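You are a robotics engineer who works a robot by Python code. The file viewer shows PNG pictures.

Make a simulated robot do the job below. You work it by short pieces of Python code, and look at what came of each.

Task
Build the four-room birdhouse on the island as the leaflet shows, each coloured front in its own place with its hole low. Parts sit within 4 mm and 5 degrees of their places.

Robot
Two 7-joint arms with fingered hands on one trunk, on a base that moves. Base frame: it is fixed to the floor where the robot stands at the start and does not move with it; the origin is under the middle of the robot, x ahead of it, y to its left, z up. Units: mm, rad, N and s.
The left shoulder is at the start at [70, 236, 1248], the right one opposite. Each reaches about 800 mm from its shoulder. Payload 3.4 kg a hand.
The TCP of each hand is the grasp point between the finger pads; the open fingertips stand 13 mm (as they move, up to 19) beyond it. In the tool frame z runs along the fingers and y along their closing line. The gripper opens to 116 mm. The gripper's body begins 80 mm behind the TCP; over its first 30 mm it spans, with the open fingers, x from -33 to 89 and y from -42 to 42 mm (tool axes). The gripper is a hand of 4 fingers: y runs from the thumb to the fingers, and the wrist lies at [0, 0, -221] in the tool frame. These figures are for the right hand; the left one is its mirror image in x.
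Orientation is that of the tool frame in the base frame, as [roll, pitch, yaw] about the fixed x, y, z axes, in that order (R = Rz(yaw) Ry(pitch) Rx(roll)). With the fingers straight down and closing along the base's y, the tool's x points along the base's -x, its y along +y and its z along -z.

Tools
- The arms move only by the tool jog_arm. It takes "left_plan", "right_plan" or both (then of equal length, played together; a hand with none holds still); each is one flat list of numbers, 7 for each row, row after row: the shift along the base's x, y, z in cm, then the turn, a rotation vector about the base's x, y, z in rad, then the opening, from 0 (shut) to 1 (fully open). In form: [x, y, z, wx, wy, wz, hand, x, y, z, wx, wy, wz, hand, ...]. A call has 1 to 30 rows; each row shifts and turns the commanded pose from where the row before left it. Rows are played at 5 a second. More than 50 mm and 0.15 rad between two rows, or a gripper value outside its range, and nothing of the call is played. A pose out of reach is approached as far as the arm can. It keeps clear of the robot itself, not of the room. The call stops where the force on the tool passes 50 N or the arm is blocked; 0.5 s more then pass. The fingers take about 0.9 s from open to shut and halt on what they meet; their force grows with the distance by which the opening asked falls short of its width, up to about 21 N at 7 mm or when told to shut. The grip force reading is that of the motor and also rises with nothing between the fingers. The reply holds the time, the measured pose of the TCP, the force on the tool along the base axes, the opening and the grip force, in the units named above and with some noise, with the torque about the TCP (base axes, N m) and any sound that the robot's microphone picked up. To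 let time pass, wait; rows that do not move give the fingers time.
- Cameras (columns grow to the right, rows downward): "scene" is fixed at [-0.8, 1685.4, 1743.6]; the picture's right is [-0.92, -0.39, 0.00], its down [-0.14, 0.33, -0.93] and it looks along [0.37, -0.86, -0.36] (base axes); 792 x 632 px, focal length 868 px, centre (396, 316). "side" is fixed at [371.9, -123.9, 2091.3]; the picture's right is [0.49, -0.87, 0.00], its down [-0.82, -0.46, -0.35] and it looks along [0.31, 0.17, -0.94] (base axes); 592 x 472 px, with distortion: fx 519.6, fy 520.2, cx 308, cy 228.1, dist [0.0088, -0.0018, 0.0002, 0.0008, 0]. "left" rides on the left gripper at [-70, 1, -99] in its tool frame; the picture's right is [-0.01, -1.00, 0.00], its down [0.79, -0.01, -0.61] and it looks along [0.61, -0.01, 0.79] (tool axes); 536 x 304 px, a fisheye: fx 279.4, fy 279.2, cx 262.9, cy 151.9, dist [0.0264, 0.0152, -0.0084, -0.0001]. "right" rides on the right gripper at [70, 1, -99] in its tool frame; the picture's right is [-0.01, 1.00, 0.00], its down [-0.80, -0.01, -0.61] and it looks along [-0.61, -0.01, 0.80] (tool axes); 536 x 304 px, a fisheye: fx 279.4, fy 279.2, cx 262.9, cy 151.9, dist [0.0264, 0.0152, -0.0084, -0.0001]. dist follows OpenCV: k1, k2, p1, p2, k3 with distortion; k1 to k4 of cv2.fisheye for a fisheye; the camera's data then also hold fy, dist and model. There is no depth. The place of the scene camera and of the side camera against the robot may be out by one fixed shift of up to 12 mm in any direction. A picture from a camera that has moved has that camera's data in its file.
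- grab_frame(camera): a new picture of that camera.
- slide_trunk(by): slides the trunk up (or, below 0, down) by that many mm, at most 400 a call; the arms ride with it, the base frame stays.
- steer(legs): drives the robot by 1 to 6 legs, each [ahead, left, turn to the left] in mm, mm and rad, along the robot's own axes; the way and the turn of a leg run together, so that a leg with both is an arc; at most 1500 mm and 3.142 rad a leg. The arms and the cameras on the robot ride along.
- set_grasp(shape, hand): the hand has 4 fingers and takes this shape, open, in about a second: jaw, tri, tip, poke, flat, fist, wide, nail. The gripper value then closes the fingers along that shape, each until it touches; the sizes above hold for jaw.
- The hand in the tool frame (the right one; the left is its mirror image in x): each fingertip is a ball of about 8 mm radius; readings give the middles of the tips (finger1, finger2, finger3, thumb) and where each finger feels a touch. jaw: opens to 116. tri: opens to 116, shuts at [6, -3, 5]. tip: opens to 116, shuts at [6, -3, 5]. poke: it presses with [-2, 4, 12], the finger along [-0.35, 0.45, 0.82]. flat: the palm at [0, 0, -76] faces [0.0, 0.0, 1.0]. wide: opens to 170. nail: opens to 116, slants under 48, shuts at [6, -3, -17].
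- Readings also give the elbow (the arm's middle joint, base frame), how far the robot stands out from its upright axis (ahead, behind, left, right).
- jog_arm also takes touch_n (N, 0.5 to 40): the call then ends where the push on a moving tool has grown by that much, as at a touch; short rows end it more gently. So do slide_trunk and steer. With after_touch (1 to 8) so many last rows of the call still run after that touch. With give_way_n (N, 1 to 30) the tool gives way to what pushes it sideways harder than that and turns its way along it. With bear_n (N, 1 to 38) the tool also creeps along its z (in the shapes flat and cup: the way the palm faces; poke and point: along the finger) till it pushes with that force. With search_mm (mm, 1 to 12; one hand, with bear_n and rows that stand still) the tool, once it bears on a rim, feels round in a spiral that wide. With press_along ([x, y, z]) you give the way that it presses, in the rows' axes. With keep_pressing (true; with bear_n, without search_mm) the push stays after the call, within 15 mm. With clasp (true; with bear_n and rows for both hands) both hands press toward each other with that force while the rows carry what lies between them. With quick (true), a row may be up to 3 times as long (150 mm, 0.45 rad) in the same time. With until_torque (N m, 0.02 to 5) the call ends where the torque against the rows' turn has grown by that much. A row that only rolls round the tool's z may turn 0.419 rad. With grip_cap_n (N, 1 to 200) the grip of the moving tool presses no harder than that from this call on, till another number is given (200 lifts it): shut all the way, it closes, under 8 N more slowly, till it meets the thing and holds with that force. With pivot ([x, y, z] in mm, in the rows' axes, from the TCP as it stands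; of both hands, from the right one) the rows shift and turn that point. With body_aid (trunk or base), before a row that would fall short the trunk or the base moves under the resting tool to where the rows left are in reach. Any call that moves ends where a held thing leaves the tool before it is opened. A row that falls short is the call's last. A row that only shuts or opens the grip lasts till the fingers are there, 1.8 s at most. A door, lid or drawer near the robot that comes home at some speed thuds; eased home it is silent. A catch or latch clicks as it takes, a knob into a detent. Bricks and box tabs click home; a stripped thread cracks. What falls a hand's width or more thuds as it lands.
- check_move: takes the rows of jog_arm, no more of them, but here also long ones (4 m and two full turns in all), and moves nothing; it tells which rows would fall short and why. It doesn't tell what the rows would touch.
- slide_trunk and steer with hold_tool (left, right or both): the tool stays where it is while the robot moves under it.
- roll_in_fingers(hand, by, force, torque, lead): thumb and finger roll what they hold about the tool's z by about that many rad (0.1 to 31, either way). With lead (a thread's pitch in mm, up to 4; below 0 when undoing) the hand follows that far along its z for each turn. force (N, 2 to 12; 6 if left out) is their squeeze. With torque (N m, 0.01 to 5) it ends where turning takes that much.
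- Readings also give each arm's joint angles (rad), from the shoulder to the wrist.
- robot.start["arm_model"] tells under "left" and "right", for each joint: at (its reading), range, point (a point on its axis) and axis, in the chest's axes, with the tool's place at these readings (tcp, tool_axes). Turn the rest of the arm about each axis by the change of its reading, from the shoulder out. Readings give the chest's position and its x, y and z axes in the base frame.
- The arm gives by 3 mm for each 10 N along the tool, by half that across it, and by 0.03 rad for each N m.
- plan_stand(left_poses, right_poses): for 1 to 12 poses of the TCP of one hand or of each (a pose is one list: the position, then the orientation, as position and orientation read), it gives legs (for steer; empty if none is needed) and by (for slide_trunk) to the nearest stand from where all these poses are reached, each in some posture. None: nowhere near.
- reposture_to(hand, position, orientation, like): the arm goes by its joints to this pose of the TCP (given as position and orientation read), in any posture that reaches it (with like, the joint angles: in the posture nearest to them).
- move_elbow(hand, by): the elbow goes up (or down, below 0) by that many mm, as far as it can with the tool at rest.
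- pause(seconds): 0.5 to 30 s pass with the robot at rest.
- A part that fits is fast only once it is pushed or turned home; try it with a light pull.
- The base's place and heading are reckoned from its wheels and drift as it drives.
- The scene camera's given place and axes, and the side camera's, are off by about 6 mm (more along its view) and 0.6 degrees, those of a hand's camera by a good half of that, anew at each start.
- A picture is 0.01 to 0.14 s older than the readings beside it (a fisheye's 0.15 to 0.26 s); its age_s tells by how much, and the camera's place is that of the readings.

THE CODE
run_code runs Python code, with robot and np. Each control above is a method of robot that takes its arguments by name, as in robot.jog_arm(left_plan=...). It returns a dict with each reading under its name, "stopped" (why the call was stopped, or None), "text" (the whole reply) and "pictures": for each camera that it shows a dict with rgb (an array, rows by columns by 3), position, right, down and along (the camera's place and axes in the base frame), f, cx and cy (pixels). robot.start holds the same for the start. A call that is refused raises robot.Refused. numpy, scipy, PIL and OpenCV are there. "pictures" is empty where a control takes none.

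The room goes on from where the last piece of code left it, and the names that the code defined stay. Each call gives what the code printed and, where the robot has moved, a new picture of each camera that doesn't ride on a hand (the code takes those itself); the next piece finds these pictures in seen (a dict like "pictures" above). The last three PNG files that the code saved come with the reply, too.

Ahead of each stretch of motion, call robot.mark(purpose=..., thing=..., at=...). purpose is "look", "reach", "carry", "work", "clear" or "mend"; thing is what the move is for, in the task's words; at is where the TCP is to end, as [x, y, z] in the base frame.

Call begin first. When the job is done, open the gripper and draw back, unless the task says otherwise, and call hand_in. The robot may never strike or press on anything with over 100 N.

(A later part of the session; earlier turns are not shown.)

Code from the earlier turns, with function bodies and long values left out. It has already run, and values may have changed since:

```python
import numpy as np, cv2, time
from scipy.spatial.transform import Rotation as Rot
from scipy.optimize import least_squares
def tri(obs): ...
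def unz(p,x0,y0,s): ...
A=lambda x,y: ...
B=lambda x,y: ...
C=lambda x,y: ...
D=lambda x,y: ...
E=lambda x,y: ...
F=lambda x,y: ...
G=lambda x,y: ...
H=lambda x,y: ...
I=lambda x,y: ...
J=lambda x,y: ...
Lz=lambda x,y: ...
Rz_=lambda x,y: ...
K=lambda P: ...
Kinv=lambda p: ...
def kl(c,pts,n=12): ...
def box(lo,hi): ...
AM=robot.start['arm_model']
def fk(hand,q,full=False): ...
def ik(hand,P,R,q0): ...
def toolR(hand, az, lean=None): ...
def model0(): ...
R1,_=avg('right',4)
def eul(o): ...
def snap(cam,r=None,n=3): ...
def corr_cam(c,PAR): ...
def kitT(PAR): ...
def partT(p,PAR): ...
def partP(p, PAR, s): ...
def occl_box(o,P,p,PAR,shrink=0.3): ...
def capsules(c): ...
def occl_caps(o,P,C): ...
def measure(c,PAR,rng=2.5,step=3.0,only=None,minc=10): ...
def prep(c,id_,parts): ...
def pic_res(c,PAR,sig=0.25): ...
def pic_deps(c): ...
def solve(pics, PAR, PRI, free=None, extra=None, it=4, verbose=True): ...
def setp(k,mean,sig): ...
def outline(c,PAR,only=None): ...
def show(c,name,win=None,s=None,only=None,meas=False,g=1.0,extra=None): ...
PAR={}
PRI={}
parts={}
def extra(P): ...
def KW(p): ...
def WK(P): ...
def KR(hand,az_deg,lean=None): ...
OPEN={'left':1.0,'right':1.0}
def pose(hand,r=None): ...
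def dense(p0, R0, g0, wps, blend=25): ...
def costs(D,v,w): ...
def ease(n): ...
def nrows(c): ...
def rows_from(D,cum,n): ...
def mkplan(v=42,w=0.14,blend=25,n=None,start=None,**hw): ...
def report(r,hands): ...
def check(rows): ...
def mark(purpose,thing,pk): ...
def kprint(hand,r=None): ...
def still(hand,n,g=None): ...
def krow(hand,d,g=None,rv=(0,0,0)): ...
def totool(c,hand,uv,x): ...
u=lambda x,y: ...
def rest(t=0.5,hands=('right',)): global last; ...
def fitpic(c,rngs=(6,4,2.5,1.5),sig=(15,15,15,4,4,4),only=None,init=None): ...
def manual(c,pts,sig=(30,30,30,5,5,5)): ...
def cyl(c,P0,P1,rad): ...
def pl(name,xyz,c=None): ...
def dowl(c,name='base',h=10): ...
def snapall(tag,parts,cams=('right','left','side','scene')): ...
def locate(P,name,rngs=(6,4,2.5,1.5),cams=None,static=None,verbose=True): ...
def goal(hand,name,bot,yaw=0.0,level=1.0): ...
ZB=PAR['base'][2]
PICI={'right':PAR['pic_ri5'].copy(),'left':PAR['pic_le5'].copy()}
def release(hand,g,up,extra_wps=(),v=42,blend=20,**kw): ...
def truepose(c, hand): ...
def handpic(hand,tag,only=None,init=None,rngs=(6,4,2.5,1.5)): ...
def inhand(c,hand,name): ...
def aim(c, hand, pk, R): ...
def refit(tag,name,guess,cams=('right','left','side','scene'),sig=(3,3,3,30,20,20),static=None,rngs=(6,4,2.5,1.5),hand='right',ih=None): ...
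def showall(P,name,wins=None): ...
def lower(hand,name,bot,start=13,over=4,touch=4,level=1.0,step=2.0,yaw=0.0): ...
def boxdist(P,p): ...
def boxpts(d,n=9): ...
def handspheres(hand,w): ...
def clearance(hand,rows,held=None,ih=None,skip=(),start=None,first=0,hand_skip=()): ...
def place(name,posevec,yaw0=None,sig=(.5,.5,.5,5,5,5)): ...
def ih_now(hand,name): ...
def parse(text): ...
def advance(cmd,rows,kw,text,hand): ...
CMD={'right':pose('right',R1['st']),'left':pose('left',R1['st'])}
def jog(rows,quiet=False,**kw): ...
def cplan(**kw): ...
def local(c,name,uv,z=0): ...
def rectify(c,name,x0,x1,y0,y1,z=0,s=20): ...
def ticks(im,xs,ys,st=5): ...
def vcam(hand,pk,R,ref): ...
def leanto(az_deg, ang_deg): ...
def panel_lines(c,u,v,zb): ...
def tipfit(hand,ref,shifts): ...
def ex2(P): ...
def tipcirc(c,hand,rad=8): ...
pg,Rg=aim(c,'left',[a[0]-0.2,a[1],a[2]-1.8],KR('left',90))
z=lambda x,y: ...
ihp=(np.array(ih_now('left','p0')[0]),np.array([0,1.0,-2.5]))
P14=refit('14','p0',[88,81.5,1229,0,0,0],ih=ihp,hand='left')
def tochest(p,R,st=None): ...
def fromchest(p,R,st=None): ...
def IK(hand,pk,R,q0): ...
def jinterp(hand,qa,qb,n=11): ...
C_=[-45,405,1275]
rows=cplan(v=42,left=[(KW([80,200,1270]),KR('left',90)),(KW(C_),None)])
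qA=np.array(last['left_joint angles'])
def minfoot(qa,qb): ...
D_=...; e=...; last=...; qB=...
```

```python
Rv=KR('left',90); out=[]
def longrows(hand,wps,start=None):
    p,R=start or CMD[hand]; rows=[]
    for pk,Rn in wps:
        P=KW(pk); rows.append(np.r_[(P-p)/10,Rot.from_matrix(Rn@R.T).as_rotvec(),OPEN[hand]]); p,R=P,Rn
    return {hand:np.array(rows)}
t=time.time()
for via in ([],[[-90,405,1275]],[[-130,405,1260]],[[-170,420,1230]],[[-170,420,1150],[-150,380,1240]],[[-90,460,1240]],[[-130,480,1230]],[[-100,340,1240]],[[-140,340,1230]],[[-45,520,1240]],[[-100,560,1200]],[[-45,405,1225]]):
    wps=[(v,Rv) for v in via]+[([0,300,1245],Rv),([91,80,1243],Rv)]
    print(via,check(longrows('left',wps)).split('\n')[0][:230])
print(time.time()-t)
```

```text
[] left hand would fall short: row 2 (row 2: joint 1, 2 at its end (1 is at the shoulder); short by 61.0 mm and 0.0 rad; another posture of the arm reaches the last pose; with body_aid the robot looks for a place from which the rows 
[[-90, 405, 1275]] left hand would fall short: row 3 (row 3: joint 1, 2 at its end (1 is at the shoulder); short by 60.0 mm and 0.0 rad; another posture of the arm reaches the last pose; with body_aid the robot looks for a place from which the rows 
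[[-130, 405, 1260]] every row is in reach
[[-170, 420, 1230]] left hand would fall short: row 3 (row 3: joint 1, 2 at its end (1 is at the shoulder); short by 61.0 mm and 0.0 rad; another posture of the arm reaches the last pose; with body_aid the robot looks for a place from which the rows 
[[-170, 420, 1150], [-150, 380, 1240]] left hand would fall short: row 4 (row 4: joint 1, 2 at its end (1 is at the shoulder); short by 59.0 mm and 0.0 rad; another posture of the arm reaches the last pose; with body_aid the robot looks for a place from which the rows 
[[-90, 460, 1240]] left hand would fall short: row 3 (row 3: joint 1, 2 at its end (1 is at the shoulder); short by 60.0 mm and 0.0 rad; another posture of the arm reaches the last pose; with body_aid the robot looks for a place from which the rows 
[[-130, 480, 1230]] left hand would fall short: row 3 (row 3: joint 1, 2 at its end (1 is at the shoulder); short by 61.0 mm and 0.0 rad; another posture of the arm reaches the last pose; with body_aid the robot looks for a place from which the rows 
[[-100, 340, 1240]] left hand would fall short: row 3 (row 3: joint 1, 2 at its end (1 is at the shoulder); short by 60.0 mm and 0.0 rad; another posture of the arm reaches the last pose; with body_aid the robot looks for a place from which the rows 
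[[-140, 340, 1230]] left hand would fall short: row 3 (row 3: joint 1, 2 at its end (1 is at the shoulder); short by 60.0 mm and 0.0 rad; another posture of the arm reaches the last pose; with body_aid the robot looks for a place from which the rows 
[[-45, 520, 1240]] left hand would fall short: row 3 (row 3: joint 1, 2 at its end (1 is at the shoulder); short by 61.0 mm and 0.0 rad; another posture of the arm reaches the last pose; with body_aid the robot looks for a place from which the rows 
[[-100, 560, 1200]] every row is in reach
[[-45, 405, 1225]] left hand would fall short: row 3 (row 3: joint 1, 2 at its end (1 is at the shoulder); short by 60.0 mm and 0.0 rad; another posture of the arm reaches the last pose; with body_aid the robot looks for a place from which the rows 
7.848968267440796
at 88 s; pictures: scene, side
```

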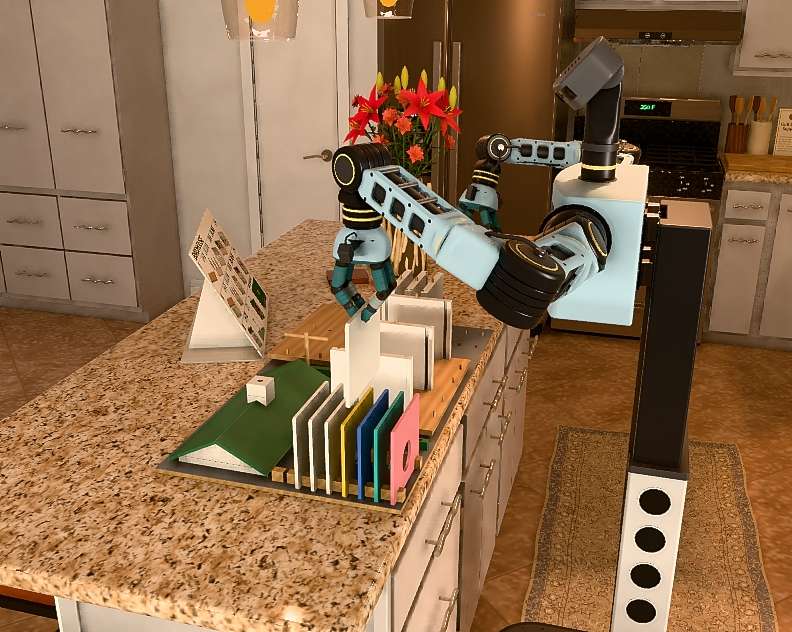

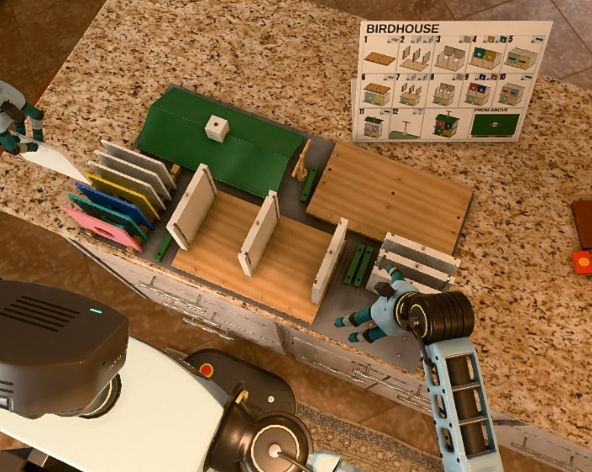

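```python
for u in (-100,-120,-140):
    print(u,[(z,v,'ok' if 'every row' in check(longrows('left',[([u,v,z],Rv),([0,300,zz],Rv),([91,80,1243],Rv)])) else '--') for z,zz in((1260,1260),(1275,1275),(1290,1290)) for v in(380,405,430)])
```

```text
-100 [(1260, 380, '--'), (1260, 405, '--'), (1260, 430, '--'), (1275, 380, '--'), (1275, 405, '--'), (1275, 430, '--'), (1290, 380, '--'), (1290, 405, '--'), (1290, 430, '--')]
-120 [(1260, 380, '--'), (1260, 405, '--'), (1260, 430, 'ok'), (1275, 380, '--'), (1275, 405, '--'), (1275, 430, '--'), (1290, 380, '--'), (1290, 405, '--'), (1290, 430, '--')]
-140 [(1260, 380, '--'), (1260, 405, '--'), (1260, 430, '--'), (1275, 380, '--'), (1275, 405, '--'), (1275, 430, '--'), (1290, 380, '--'), (1290, 405, '--'), (1290, 430, '--')]
at 88 s; pictures: scene, side
```

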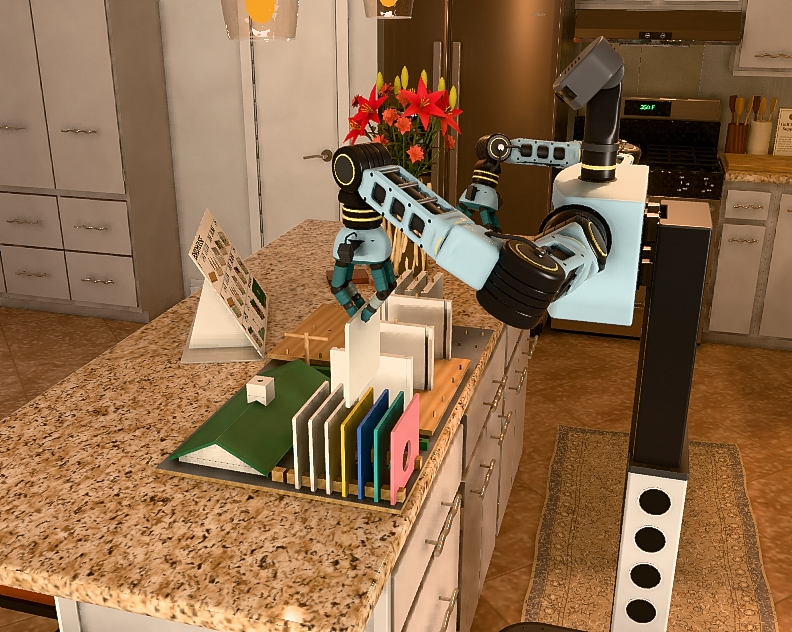

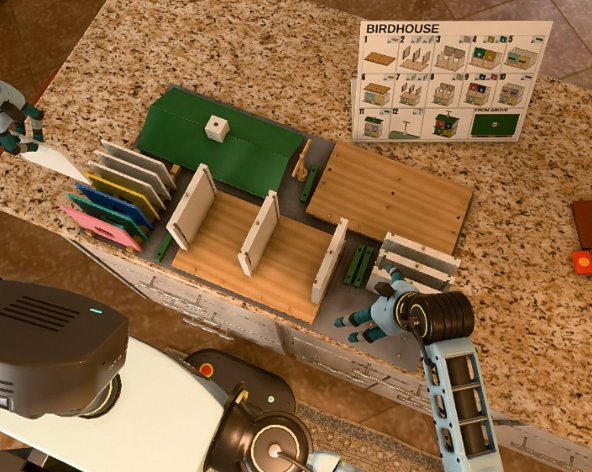

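```python
C_=[-125,405,1222]
rows=cplan(v=42,left=[(KW(C_),Rv)]); print(check(rows).split('\n')[0])
mark('mend','first back panel (change of shoulder posture)',C_)
r=jog(rows); print(WK(last['left_elbow']),last['chest position'])
for via in ([],[[-60,405,1235]],[[-40,420,1222]]):
    print(via,check(longrows('left',[(v,Rv) for v in via]+[([0,300,1245],Rv),([91,80,1243],Rv)])).split('\n')[0][:130])
```

```text
every row is in reach
t 89.8 stopped None
left kit [-124.73  403.99 1220.9 ] az 89.96 z-axis [0.0026, -0.002, -1.0] F [ 0.1  0.8 -0.3] T [-0.03  0.03 -0.02] w 0.2 gf 20.9 q [-0.859, 1.295, 1.319, 2.335, -1.391, 2.007, 0.555]
  | left_fingertips: [[-18.7, 8.7, 4.0], [19.0, 9.0, 3.7], [19.7, -6.9, 4.1], [-17.8, -6.6, 4.4]]
  | left_touch: [[-18.9, 4.2, 3.6], [18.8, 4.8, 4.3], [19.1, -1.8, 3.8], [-19.2, -2.4, 4.9]]
  | left joints allow a turn about the tool's z of: [3.491, -2.443]
[-373.002  522.843 1306.5  ] [232.0, 107.4, 1345.5]
[] left hand would fall short: row 2 (row 2: joint 1, 2 at its end (1 is at the shoulder); short by 60.0 mm and 0.0 rad; another post
[[-60, 405, 1235]] left hand would fall short: row 3 (row 3: joint 1, 2 at its end (1 is at the shoulder); short by 60.0 mm and 0.0 rad; another post
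[[-40, 420, 1222]] left hand would fall short: row 3 (row 3: joint 1, 2 at its end (1 is at the shoulder); short by 60.0 mm and 0.0 rad; another post
at 90 s; pictures: scene, side
```

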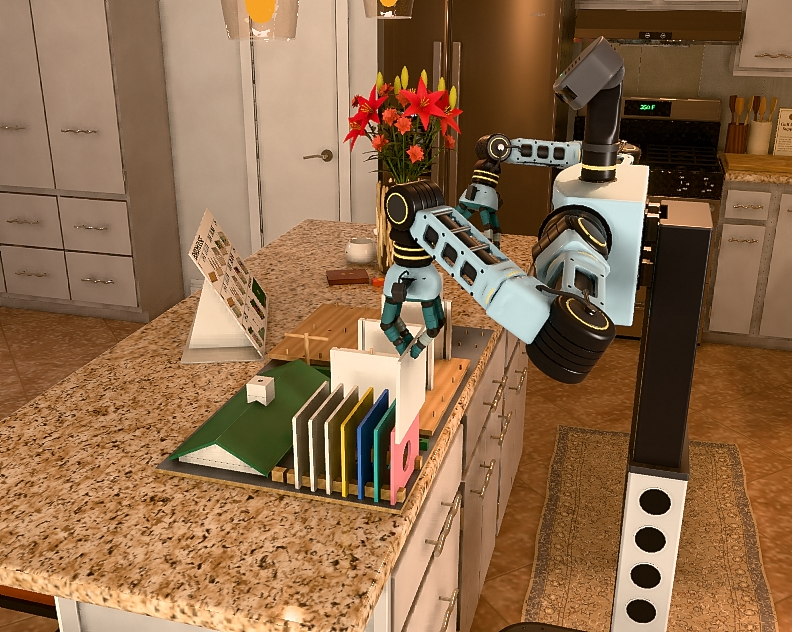

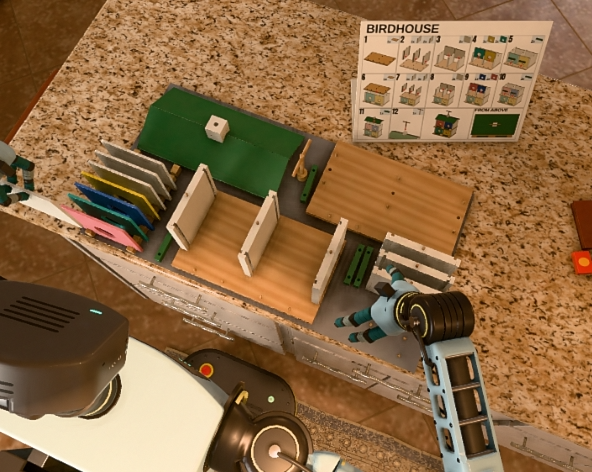

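```python
last=robot.slide_trunk(by=75,hold_tool='both'); report(last,['left','right']); print(last['chest position'],last['trunk travel left (down, up)'],WK(last['left_elbow']))
for via in ([],[[-60,405,1222]],[[-20,400,1215]]):
    print(via,check(longrows('left',[(v,Rv) for v in via]+[([0,300,1245],Rv),([91,80,1243],Rv)])).split('\n')[0][:130])
```

```text
t 91.7 stopped None
left kit [-124.83  404.   1220.8 ] az 89.96 z-axis [0.0006, -0.002, -1.0] F [ 0.9  0.1 -0.9] T [ 0.02 -0.   -0.02] w 0.2 gf 21.1 q [-0.963, 1.189, 1.154, 2.398, -1.604, 1.831, 0.489]
right kit [ -70.78 -274.28 1191.3 ] az -111.98 z-axis [0.1507, 0.3749, -0.9147] F [ 0.6 -0.1 -0.2] T [-0.01  0.03  0.01] w 116.1 gf 0.0 q [1.464, 1.799, -1.569, 2.349, -1.358, 1.154, 0.864]
  | left_fingertips: [[-18.7, 8.7, 4.0], [19.0, 9.0, 3.7], [19.7, -6.9, 4.1], [-18.9, -6.7, 4.9]]
  | left_touch: [[-19.0, 3.6, 4.0], [19.4, 4.2, 3.7], [18.2, -2.8, 3.3], [-18.1, -2.2, 5.0]]
  | right_fingertips: [[18.8, 66.5, 4.9], [-18.7, 67.2, 4.5], [-18.9, -66.4, 5.3], [18.2, -65.8, 4.8]]
[230.6, 108.1, 1419.4] [-928.0, 12.0] [-400.935  518.157 1362.8  ]
[] left hand would fall short: row 2 (row 2: joint 1, 2 at its end (1 is at the shoulder); short by 63.0 mm and 0.0 rad; another post
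[[-60, 405, 1222]] left hand would fall short: row 3 (row 3: joint 1, 2 at its end (1 is at the shoulder); short by 62.0 mm and 0.0 rad; another post
[[-20, 400, 1215]] left hand would fall short: row 3 (row 3: joint 1, 2 at its end (1 is at the shoulder); short by 62.0 mm and 0.0 rad; another post
at 92 s; pictures: scene, side
```

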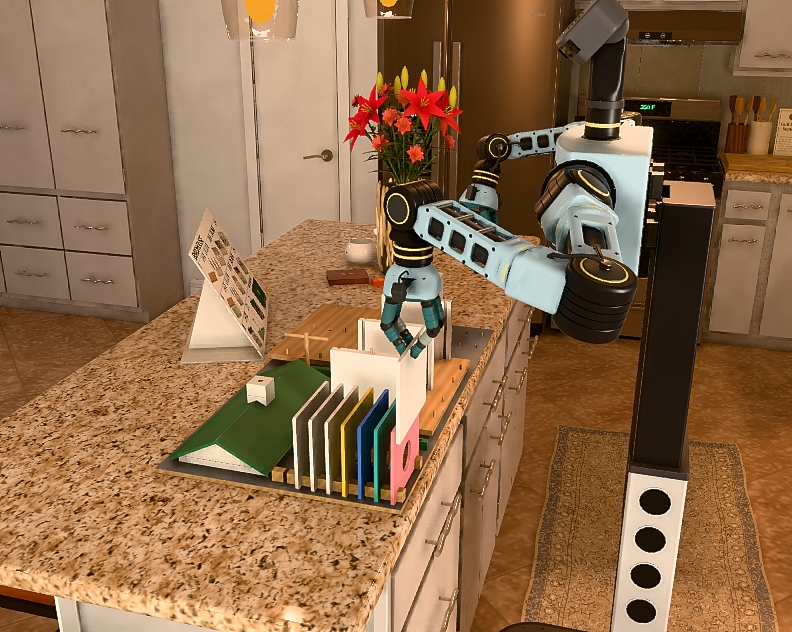

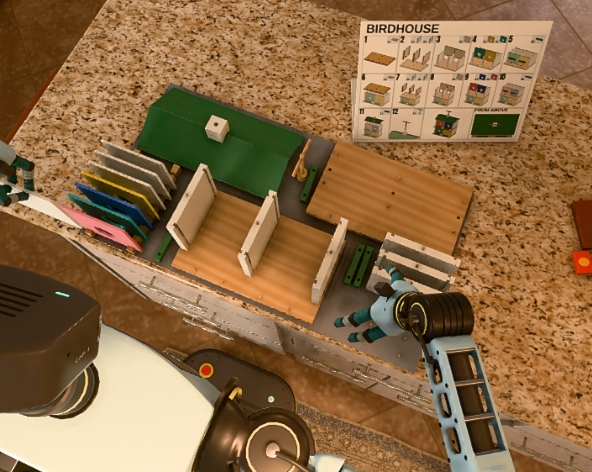

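```python
def jac(hand,q):
    p,R=fk(hand,q); Jm=np.zeros((6,7))
    for i in range(7):
        d=np.zeros(7); d[i]=1e-5; p2,R2=fk(hand,q+d); Jm[:3,i]=(p2-p)/1e-5; Jm[3:,i]=Rot.from_matrix(R2@R.T).as_rotvec()/1e-5*200
    return p,R,Jm
def track(hand,q,wps,st=None,step=10):
    q=np.array(q,float); rg=np.array(AM[hand]['range']); p,R=fk(hand,q); worst=0
    for pk,Rn in wps:
        P,Rc=tochest(KW(pk),Rn,st); p0,R0=fk(hand,q); rv=Rot.from_matrix(Rc@R0.T).as_rotvec(); n=int(max(np.linalg.norm(P-p0)/step,np.linalg.norm(rv)/0.05))+1
        for k in range(1,n+1):
            Pt=p0+(P-p0)*k/n; Rt=Rot.from_rotvec(rv*k/n).as_matrix()@R0
            for it in range(2):
                p,R,Jm=jac(hand,q); e=np.r_[Pt-p,200*Rot.from_matrix(Rt@R.T).as_rotvec()]; fr=np.ones(7,bool)
                for _ in range(3):
                    Jf=Jm*fr; dq=Jf.T@np.linalg.solve(Jf@Jf.T+4*np.eye(6),e); bad=((q+dq<rg[:,0])|(q+dq>rg[:,1]))&fr
                    if not bad.any(): break
                    fr&=~bad
                q=np.clip(q+dq,rg[:,0],rg[:,1])
            worst=max(worst,np.linalg.norm(fk(hand,q)[0]-Pt))
    return q,round(worst,1)
st0=P14['left']['st']
print(track('left',[-0.555,1.651,1.004,1.991,-1.311,1.941,0.531],[([-125,405,1222],Rv)],st0))
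print(track('left',[-1.148,2.559,1.367,1.515,-1.227,1.623,0.908],[([80,200,1270],Rv),([-45,405,1275],Rv)],st0))
print(track('left',[0.335,2.306,0.028,2.361,-0.787,1.365,1.288],[([101,335,1125],Rv),([101,335,1082],Rv)],R1['st']))
def swivel(hand,q,dz):
    q=np.array(q,float); P,R=fk(hand,q); z=fk(hand,q,True)[2][3][2]+dz; rg=np.array(AM[hand]['range'])
    def f(x):
        p,r,pts=fk(hand,x,True); return np.r_[p-P,200*Rot.from_matrix(r@R.T).as_rotvec(),0.05*(pts[3][2]-z)]
    return least_squares(f,np.clip(q,rg[:,0]+1e-4,rg[:,1]-1e-4),bounds=(rg[:,0],rg[:,1])).x
q=np.array(last['left_joint angles'])
for dz in(-30,-50,-80):
    q1=swivel('left',q,dz); print(dz,q1)
    for via in ([[0,300,1245]],[[-40,380,1215]],[[-60,420,1215]]): print('   ',via,track('left',q1,[(v,Rv) for v in via]))
```

```text
(array([-0.895,  1.296,  1.354,  2.328, -1.387,  2.005,  0.545]), np.float64(0.0))
(array([-0.92 ,  1.65 ,  1.388,  1.978, -1.327,  1.973,  0.534]), np.float64(0.0))
(array([-0.727,  2.45 ,  0.473,  1.54 , -0.892,  1.206,  0.365]), np.float64(0.0))
-30 [-0.704  1.129  0.949  2.398 -1.663  1.94   0.482]
    [[0, 300, 1245]] (array([-0.772,  2.011,  0.818,  2.053, -1.296,  1.425,  0.782]), np.float64(0.0))
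    [[-40, 380, 1215]] (array([-0.686,  1.607,  0.731,  2.142, -1.523,  1.593,  0.598]), np.float64(0.0))
    [[-60, 420, 1215]] (array([-0.673,  1.409,  0.793,  2.142, -1.616,  1.735,  0.462]), np.float64(0.0))
-50 [-0.576  1.084  0.854  2.398 -1.701  2.007  0.474]
    [[0, 300, 1245]] (array([-0.662,  2.064,  0.682,  2.053, -1.245,  1.362,  0.762]), np.float64(0.0))
    [[-40, 380, 1215]] (array([-0.508,  1.617,  0.548,  2.142, -1.516,  1.582,  0.597]), np.float64(0.0))
    [[-60, 420, 1215]] (array([-0.506,  1.375,  0.649,  2.142, -1.644,  1.776,  0.459]), np.float64(0.0))
-80 [-0.576  1.083  0.854  2.398 -1.702  2.007  0.473]
    [[0, 300, 1245]] (array([-0.661,  2.065,  0.682,  2.053, -1.245,  1.361,  0.762]), np.float64(0.0))
    [[-40, 380, 1215]] (array([-0.507,  1.617,  0.547,  2.142, -1.516,  1.582,  0.597]), np.float64(0.0))
    [[-60, 420, 1215]] (array([-0.505,  1.375,  0.649,  2.142, -1.644,  1.777,  0.459]), np.float64(0.0))
at 92 s; pictures: none, as the robot has not moved
```

```python
def swivel2(hand,q,dz):
    q=np.array(q,float); rg=np.array(AM[hand]['range']); P,R=fk(hand,q); z0=fk(hand,q,True)[2][3][2]
    for i in range(400):
        p,r,Jm=jac(hand,q); nv=np.linalg.svd(Jm)[2][-1]; za=fk(hand,q,True)[2][3][2]; dzq=(fk(hand,q+nv*1e-4,True)[2][3][2]-za)/1e-4
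        if abs(za-z0)>=abs(dz) or abs(dzq)<3: break
        q2=q+nv*0.02*np.sign(dzq*dz); p,r,Jm=jac(hand,q2); q2=q2+np.linalg.pinv(Jm)@np.r_[P-p,200*Rot.from_matrix(R@r.T).as_rotvec()]
        if (q2<rg[:,0]).any() or (q2>rg[:,1]).any(): break
        q=q2
    return q,round(fk(hand,q,True)[2][3][2]-z0)
for via in ([-70,400,1215],[-55,400,1215],[-40,400,1215],[-20,400,1215],[-50,360,1215],[0,380,1215]):
    q1,_=track('left',q,[(via,Rv)]); q2,dz=swivel2('left',q1,-150); q3,e=track('left',q2,[([20,280,1245],Rv),([91,80,1243],Rv)])
    print(via,q1[:3],'->',q2,dz,'->',q3,e)
```

```text
[-70, 400, 1215] [-0.966  1.435  1.061] -> [-0.126  1.156  0.376  2.219 -1.779  1.998  0.5  ] -85 -> [ 1.285  0.291 -1.04   1.455 -1.921  1.963  1.023] 0.0
[-55, 400, 1215] [-0.97   1.497  1.047] -> [ 0.01   1.15   0.248  2.164 -1.802  2.006  0.493] -96 -> [ 1.285  0.29  -1.039  1.455 -1.921  1.964  1.023] 0.0
[-40, 400, 1215] [-0.976  1.558  1.036] -> [-0.976  1.558  1.036  2.108 -1.546  1.626  0.529] 0 -> [-1.149  2.559  1.202  1.734 -1.257  1.239  1.063] 30.0
[-20, 400, 1215] [-0.989  1.639  1.025] -> [-1.142  1.634  1.183  2.029 -1.529  1.596  0.52 ] -3 -> [-1.151  2.558  1.203  1.734 -1.258  1.24   1.063] 30.0
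[-50, 360, 1215] [-0.979  1.607  1.03 ] -> [-1.147  1.604  1.201  2.211 -1.528  1.606  0.674] -2 -> [-1.152  2.558  1.205  1.734 -1.259  1.241  1.064] 30.0
[0, 380, 1215] [-1.012  1.754  1.019] -> [-1.145  1.742  1.164  1.981 -1.501  1.556  0.569] -7 -> [-1.151  2.558  1.203  1.734 -1.258  1.24   1.064] 30.0
at 92 s; pictures: none, as the robot has not moved
```

```python
C_=[-64,400,1217]
mark('mend','first back panel (change of shoulder posture)',C_)
r=jog(cplan(v=42,left=[(KW(C_),Rv)]))
q1=np.array(last['left_joint angles']); print(swivel2('left',q1,-100))
last=robot.move_elbow(hand='left',by=-90); report(last,['left']); print(WK(last['left_elbow']))
def ih_read(P,hand,name):
    c=P[hand] if hand in P else list(P.values())[0]; p,R=pose(hand,c['st']); Rw,tw=partT(c['parts'][name],PAR); return R.T@Rw,R.T@(tw-p)
ihp=ih_read(P14,'left','p0'); print(ihp)
def handfor(name,ih,bot,yaw0=None,rv=(0,0,0)):
    Rw=kitT(PAR)[0]@Rot.from_rotvec(rv).as_matrix()@Rot.from_euler('z',parts[name].get('yaw0',0) if yaw0 is None else yaw0).as_matrix(); tw=KW(bot)+Rw[:,2]*PAR[parts[name]['dim']][2]
    R=Rw@ih[0].T; return tw-R@ih[1],R
pg,Rg=handfor('p0',ihp,[86,81.5,ZB+140+7]); print(WK(pg))
rows=cplan(v=38,blend=[60,14],left=[(KW([20,290,1250]),Rg),(pg+[0,0,20],Rg),(pg,Rg)]); print(check(rows),clearance('left',rows['left'],'p0',ihp))
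```

```text
t 92.7 stopped None
left kit [ -65.15  400.34 1214.7 ] az 89.96 z-axis [0.0006, -0.003, -1.0] F [-0.1  0.  -0.6] T [-0.01  0.04  0.01] w 0.2 gf 20.9 q [-0.838, 1.435, 0.941, 2.206, -1.585, 1.703, 0.531]
  | left_fingertips: [[-18.7, 8.7, 4.0], [19.0, 9.0, 3.7], [19.7, -6.9, 4.1], [-18.9, -6.7, 4.9]]
  | left_touch: [[-19.1, 4.2, 3.9], [19.1, 4.2, 3.6], [18.7, -2.1, 4.5], [-19.0, -1.8, 5.5]]
  | left joints allow a turn about the tool's z of: [3.491, -2.443]
(array([-0.103,  1.159,  0.356,  2.206, -1.779,  1.998,  0.497]), -81)
t 94.2 stopped None
left kit [ -64.16  400.22 1214.4 ] az 90.02 z-axis [0.0036, -0.001, -1.0] F [-0.1  0.7 -0.6] T [-0.02 -0.01 -0.01] w 0.2 gf 21.2 q [-0.094, 1.15, 0.353, 2.206, -1.787, 2.004, 0.492]
  | left_fingertips: [[-19.3, 6.9, 3.8], [19.0, 9.0, 3.7], [19.7, -6.9, 4.1], [-18.9, -6.7, 4.9]]
  | left_touch: [[-18.7, 4.3, 3.8], [19.1, 3.4, 3.8], [19.0, -2.7, 4.4], [-18.3, -1.9, 4.8]]
[-323.715  509.526 1313.9  ]
(array([[-1.   ,  0.011, -0.003],
       [ 0.011,  0.999,  0.034],
       [ 0.003,  0.034, -0.999]]), array([-1.434,  5.845,  0.434]))
[  91.84    80.001 1231.063]
every row is in reach
left fingertips at the last pose, as now bent (base frame): [[714.0, 245.0, 1227.0], [717.0, 208.0, 1226.0], [733.0, 209.0, 1226.0], [729.0, 247.0, 1225.0]] [('held-w5', 4.3, 11), ('held-w4', 4.4, 11), ('held-p6', 14.1, 0), ('held-p5', 18.5, 0)]
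at 94 s; pictures: scene, side
```

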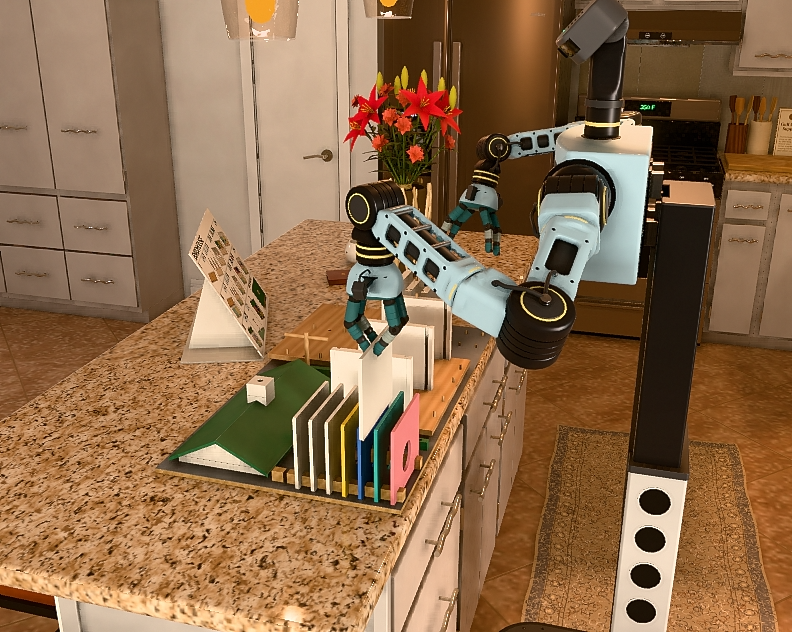

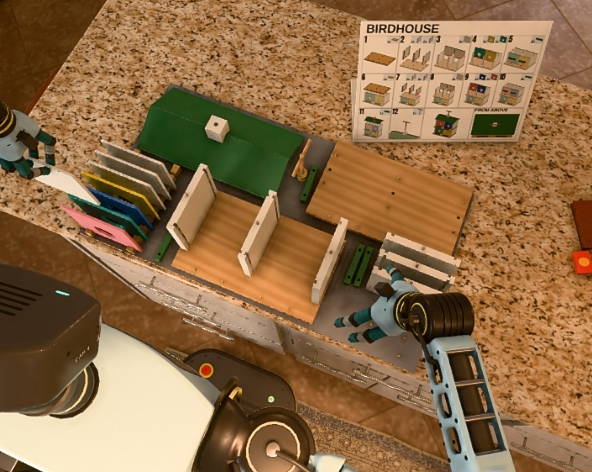

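```python
pg,Rg=handfor('p0',ihp,[85,81.5,ZB+140+9])
rows=cplan(v=38,blend=[60,14],left=[(KW([20,290,1252]),Rg),(pg+[0,0,18],Rg),(pg,Rg)]); assert 'every row' in check(rows)
mark('carry','first back panel',[88,81.5,1083])
r=jog(rows); rest(hands=('left',))
PICI['left']=np.array([0,0,0,-2.7,-2,0.])
iht=inhand(P14['left'],'left','p0'); print(iht)
P15=refit('15','p0',[88,81.5,1229,0,0,0],ih=iht,hand='left',sig=(3,3,3,30,30,40))
showall(P15,'p0')
```

```text
t 97.2 stopped None
left kit [  90.51   78.57 1232.  ] az 89.33 z-axis [-0.0326, 0.0024, -0.9995] F [ 0.5  0.5 -0.9] T [-0.03 -0.04 -0.04] w 0.1 gf 21.0 q [1.478, 0.368, -1.353, 1.44, -1.656, 1.758, 1.047]
  | left_fingertips: [[-19.3, 6.9, 3.8], [19.0, 9.0, 3.7], [19.7, -6.9, 4.1], [-18.9, -6.7, 4.9]]
  | left_touch: [[-17.3, 4.3, 3.8], [19.1, 4.0, 4.2], [19.9, -2.6, 4.1], [-18.6, -2.7, 4.9]]
  | left joints allow a turn about the tool's z of: [4.014, -1.92]
t 97.7 stopped None
left kit [  90.48   78.27 1232.2 ] az 89.33 z-axis [-0.0326, 0.0004, -0.9995] F [-0.4  0.  -1.1] T [0.   0.   0.01] w 0.1 gf 21.0 q [1.477, 0.37, -1.353, 1.442, -1.655, 1.758, 1.047]
  | left_fingertips: [[-19.3, 6.9, 3.8], [19.0, 9.0, 3.7], [19.7, -6.9, 4.1], [-18.9, -6.7, 4.9]]
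  | left_touch: [[-18.8, 3.2, 3.9], [18.9, 4.3, 3.7], [18.1, -2.5, 4.3], [-18.4, -2.1, 4.5]]
(array([[-1.   ,  0.009, -0.003],
       [ 0.009,  1.   ,  0.029],
       [ 0.003,  0.029, -1.   ]]), array([ 1.091,  2.084, -0.425]))
res [('ri15', 789, 0.26)]
ri15 [-0.28  2.97  3.28 -0.08 -0.76 -0.37] [0.36 0.39 0.45 0.19 0.15 0.15]
res [('le15', 315, 0.35)]
le15 [-1.07 -1.25 -3.38 -0.63 -2.41 -0.71] [1.06 1.3  0.57 0.57 0.46 0.25]
guess [  87.576   79.451 1231.898   -0.884   -4.017    6.856]
res [('ri15', 868, 0.26), ('le15', 347, 0.35), ('si15', 54, 0.25), ('sc15', 77, 0.25)]
p0 [  89.81   80.4  1232.6   -12.58   -6.4    45.88] sd [0.17 0.38 0.28 1.11 4.24 1.97] bottom centre [  83.52   79.53 1095.74] [('right', 79), ('left', 32), ('side', 54), ('scene', 77)]
at 98 s; pictures: scene, side, a.png, b.png, c.png
```

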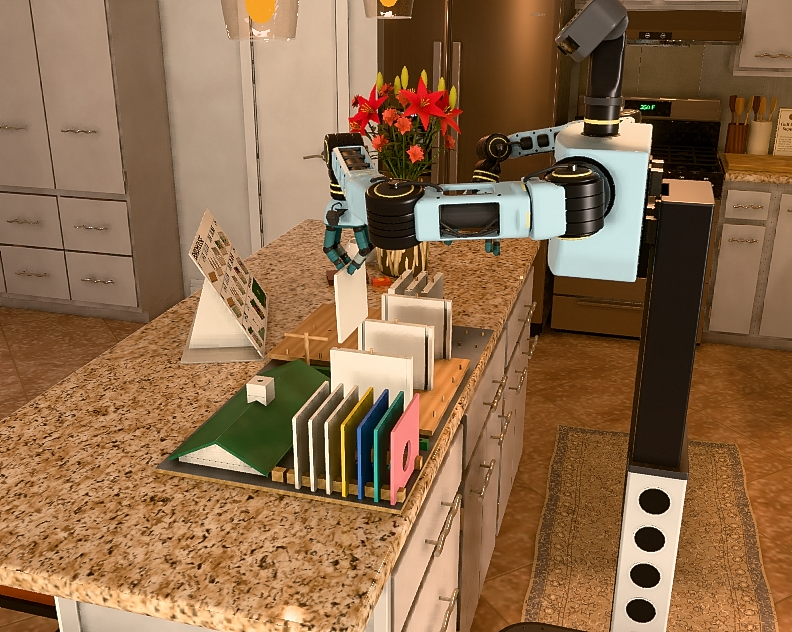

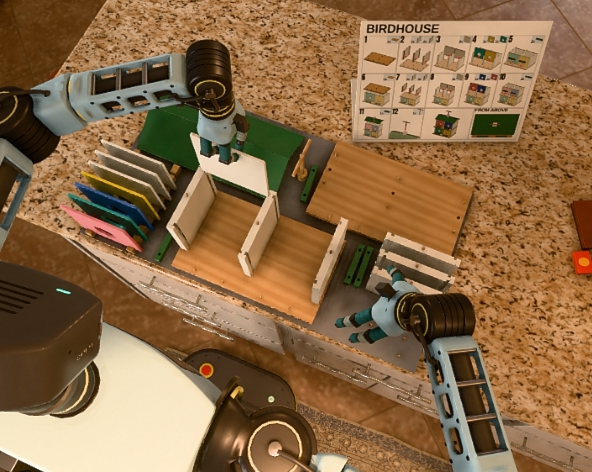

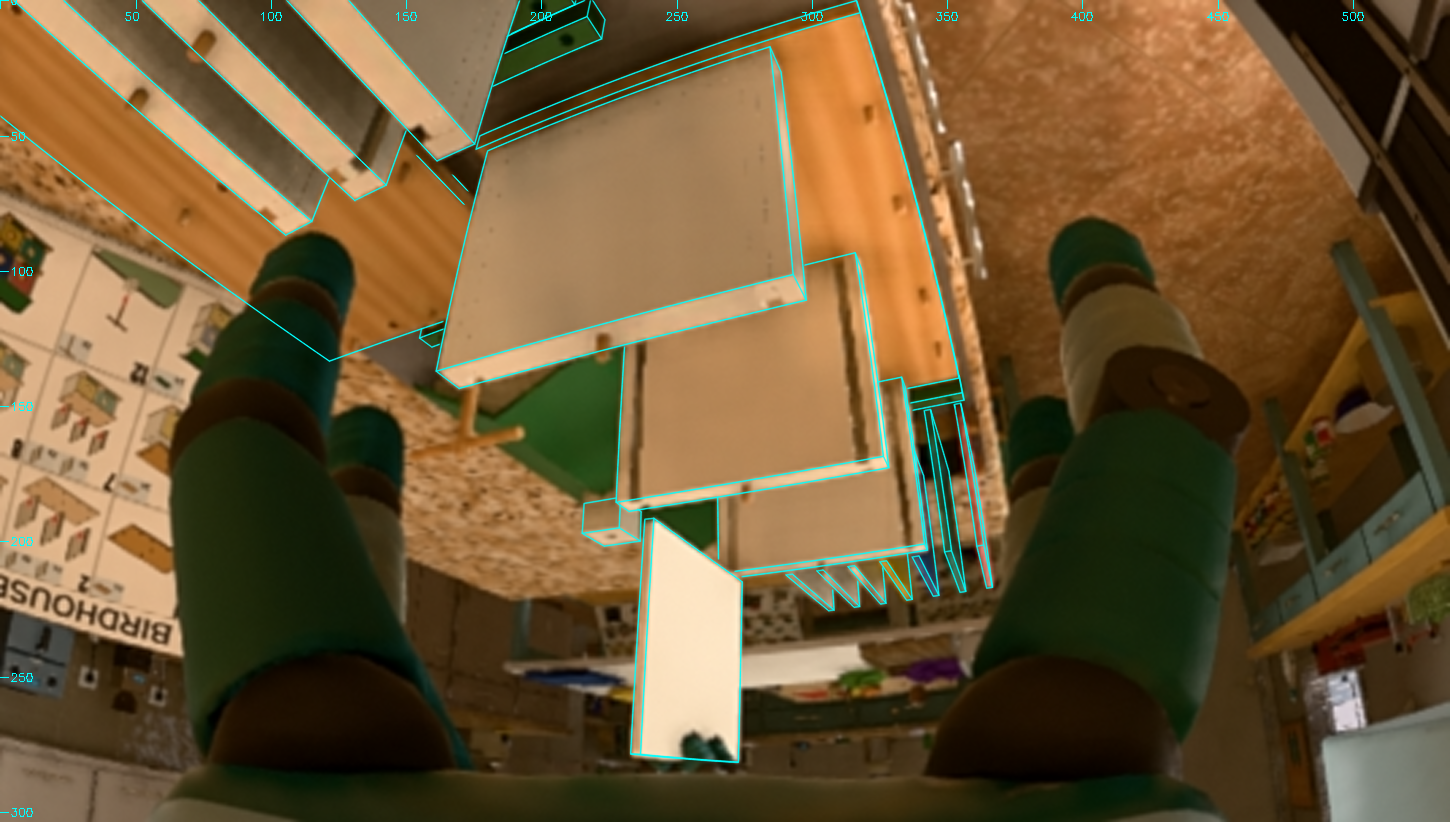

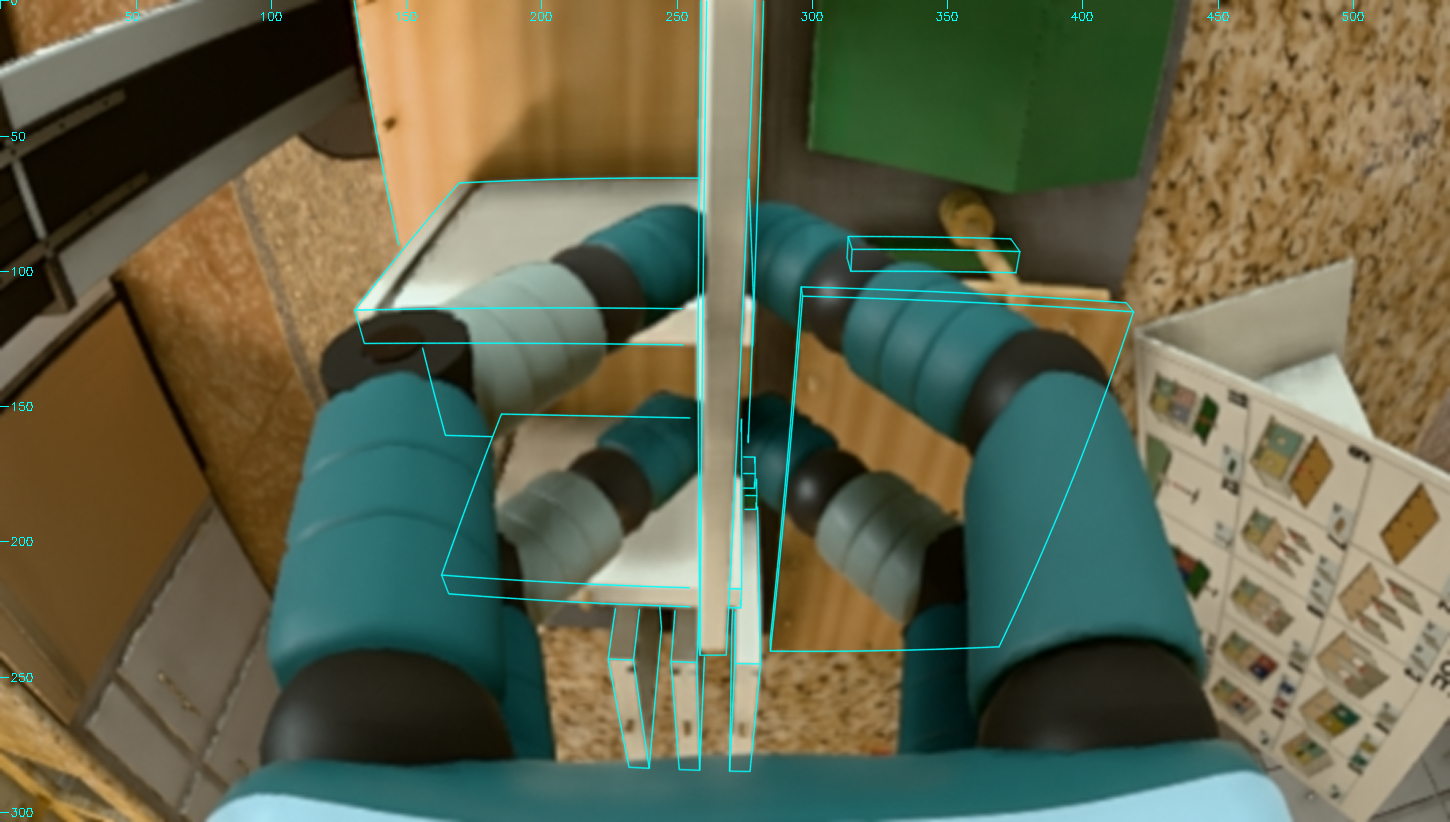

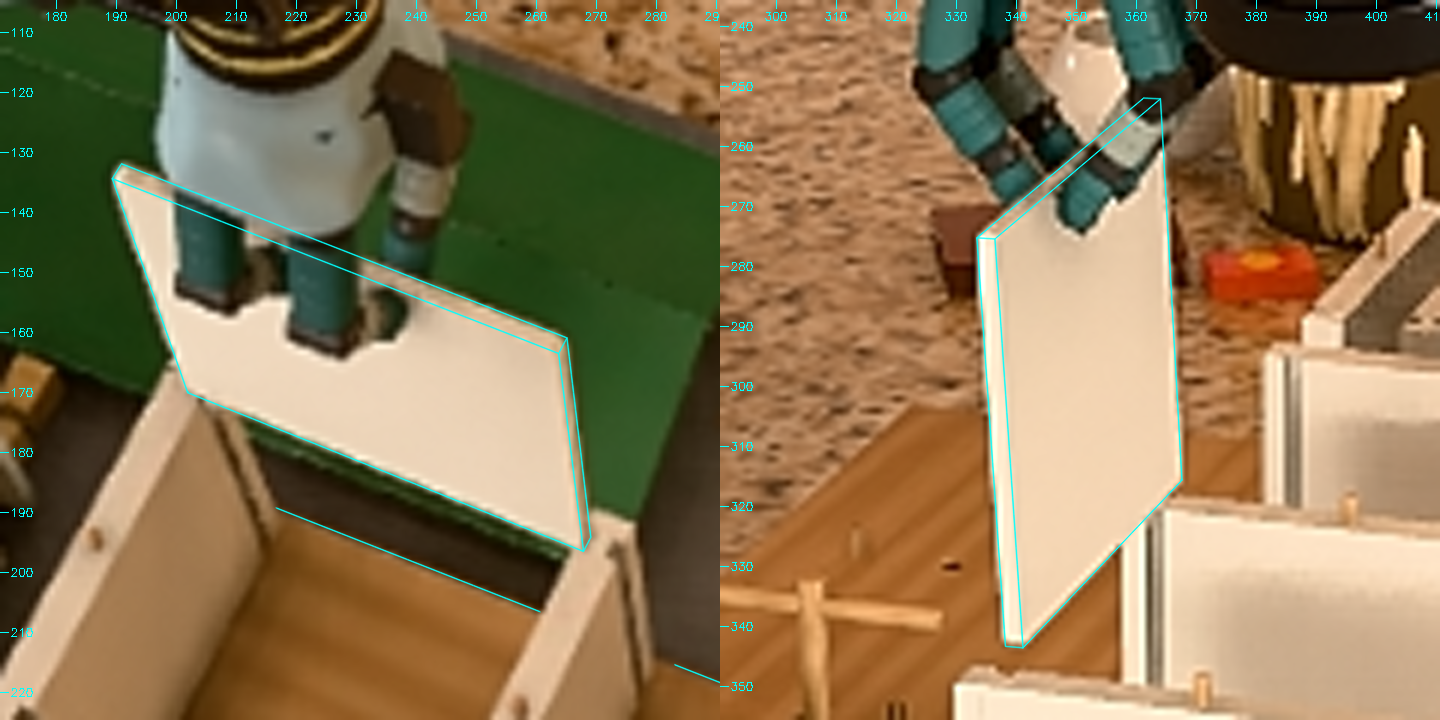

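```python
def joint(P,names,rng=1.5,sig=None,verbose=True):
    pics=list(P.values())
    for c in pics:
        keep=dict(c['M']); M=measure(c,PAR,rng,only=names); keep={k:v for k,v in keep.items() if k not in names}; M.update(keep)
    fr={pics[0]['parts'][n]['pose'] for n in names}|{'pic_'+c['id'] for c in pics}
    SD=solve(pics,PAR,PRI,free=fr,it=4,verbose=verbose)
    for n in names:
        k=pics[0]['parts'][n]['pose']; print(n,PAR[k].round(2),SD[k].round(2))
def grooves(bay,u0,names,c=None):
    # groove mouths (kit frame) of the two walls of a bay
    out=[]
    for n in names:
        R,t=partT(parts[n],PAR); cand=[WK(R@np.array([sx*68,sy*5.5,0])+t) for sx in(-1,1) for sy in(-1,1)]
        out.append(min(cand,key=lambda p:abs(p[0]-u0)+abs(p[1]-bay)))
    return np.array(out)
def footends(name):
    e=np.array([WK(partP(parts[name],PAR,[s,0,-1])[0]) for s in(1,-1)]); return e[np.argsort(-e[:,1])]
joint(P15,['w3','w4','w5','p0'])
print(grooves(81.5,88,['w5','w4']),footends('p0'))
```

```text
res [('ri15', 867, 0.2), ('le15', 353, 0.36), ('si15', 332, 0.16), ('sc15', 256, 0.21)]
w3 [  19.65 -162.77 1087.32    5.63    0.9     0.06] [0.12 0.12 0.12 1.64 1.57 1.41]
w4 [  19.92    0.13 1087.11   -0.15   -0.42   -0.93] [0.17 0.15 0.13 1.89 1.66 1.89]
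w5 [  19.87  163.17 1086.91    1.13    1.95    2.11] [0.17 0.17 0.16 2.48 2.37 2.14]
p0 [  89.77   80.52 1232.91  -13.7    -7.49   47.16] [0.16 0.38 0.27 1.05 4.24 1.55]
[[  87.878  157.744 1086.752]
 [  87.918    5.624 1087.167]] [[  84.356  156.981 1095.435]
 [  82.262    2.001 1096.695]]
at 98 s; pictures: none, as the robot has not moved
```

```python
def quick(tag,name,prev,hand,cams=('right','left','side','scene'),sig=(2,2,2,15,15,25),rngs=(3,2,1.5),anchors=None):
    # refit the held part, starting from the last fit carried along with the hand's readings
    ih=ih_read(prev,hand,name); p,R=pose(hand); Rw=R@ih[0]; tw=R@ih[1]+p
    Rl=kitT(PAR)[0].T@Rw@Rot.from_euler('z',-parts[name].get('yaw0',0)).as_matrix(); rv=Rot.from_matrix(Rl).as_rotvec()*1e3
    key=name+'_'+tag; setp(key,np.r_[WK(tw),rv[2],rv[0],rv[1]],sig); parts[name]=dict(parts[name],pose=key); print('predicted foot',footends(name).round(2).tolist())
    P=snapall(tag,parts,cams)
    for cam in cams:
        if cam in('left','right'):
            fitpic(P[cam],rngs=(3,1.5),sig=(6,6,6,3,3,3),only=anchors or [n for n in parts if n!=name],init=PICI.get(cam)); PICI[cam]=PAR['pic_'+P[cam]['id']].copy()
    locate(P,name,rngs=rngs); print('foot',footends(name).round(2).tolist())
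    return P
pg,Rg=goal('left','p0',[87.9,81.6,1087+2.5])
rows=mkplan(v=2.5,w=0.02,left=[(pg,Rg)]); print(len(rows['left']))
r=jog(rows,touch_n=2); rest(hands=('left',))
P16=quick('16','p0',P15,'left')
```

```text
4
t 99.5 stopped None
left kit [  89.5    81.11 1225.3 ] az 89.96 z-axis [0.0176, 0.013, -0.9998] F [ 0.3 -0.3  0.2] T [-0.02 -0.02 -0.01] w 0.1 gf 21.3 q [1.468, 0.396, -1.368, 1.506, -1.698, 1.73, 1.091]
  | left_fingertips: [[-19.3, 6.9, 3.8], [19.0, 9.0, 3.7], [19.7, -6.9, 4.1], [-18.9, -6.7, 4.9]]
  | left_touch: [[-18.5, 3.1, 4.1], [19.1, 3.9, 4.2], [19.1, -2.1, 3.8], [-19.0, -3.0, 5.0]]
  | left joints allow a turn about the tool's z of: [4.014, -1.92]
t 100.0 stopped None
left kit [  89.35   81.53 1225.5 ] az 89.96 z-axis [0.0156, 0.013, -0.9998] F [ 0.3  0.  -0.3] T [ 0.03 -0.01 -0.05] w 0.1 gf 21.1 q [1.468, 0.398, -1.367, 1.508, -1.696, 1.73, 1.091]
  | left_fingertips: [[-19.3, 6.9, 3.8], [19.0, 9.0, 3.7], [19.7, -6.9, 4.1], [-18.9, -6.7, 4.9]]
  | left_touch: [[-19.1, 3.4, 4.5], [20.3, 4.6, 4.3], [18.6, -1.6, 3.9], [-19.4, -2.5, 4.4]]
predicted foot [[88.96, 161.93, 1089.59], [88.51, 6.93, 1088.82]]
res [('ri16', 782, 0.19)]
ri16 [ 0.57  2.4   3.08  0.65  0.02 -0.26] [0.36 0.39 0.46 0.18 0.15 0.15]
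res [('le16', 247, 0.45)]
le16 [ 0.16 -2.42 -3.49  0.47 -2.73 -0.78] [1.17 1.82 0.69 0.86 0.5  0.31]
res [('ri16', 861, 0.19), ('le16', 318, 0.39), ('si16', 45, 0.17), ('sc16', 55, 0.28)]
p0 [  88.29   82.92 1226.08   -4.5     8.76    0.93] sd [0.17 0.41 0.29 1.   4.38 1.12] bottom centre [  88.17   84.12 1089.08] [('right', 79), ('left', 71), ('side', 45), ('scene', 55)]
foot [[88.51, 161.62, 1089.76], [87.82, 6.62, 1088.4]]
at 100 s; pictures: scene, side
```

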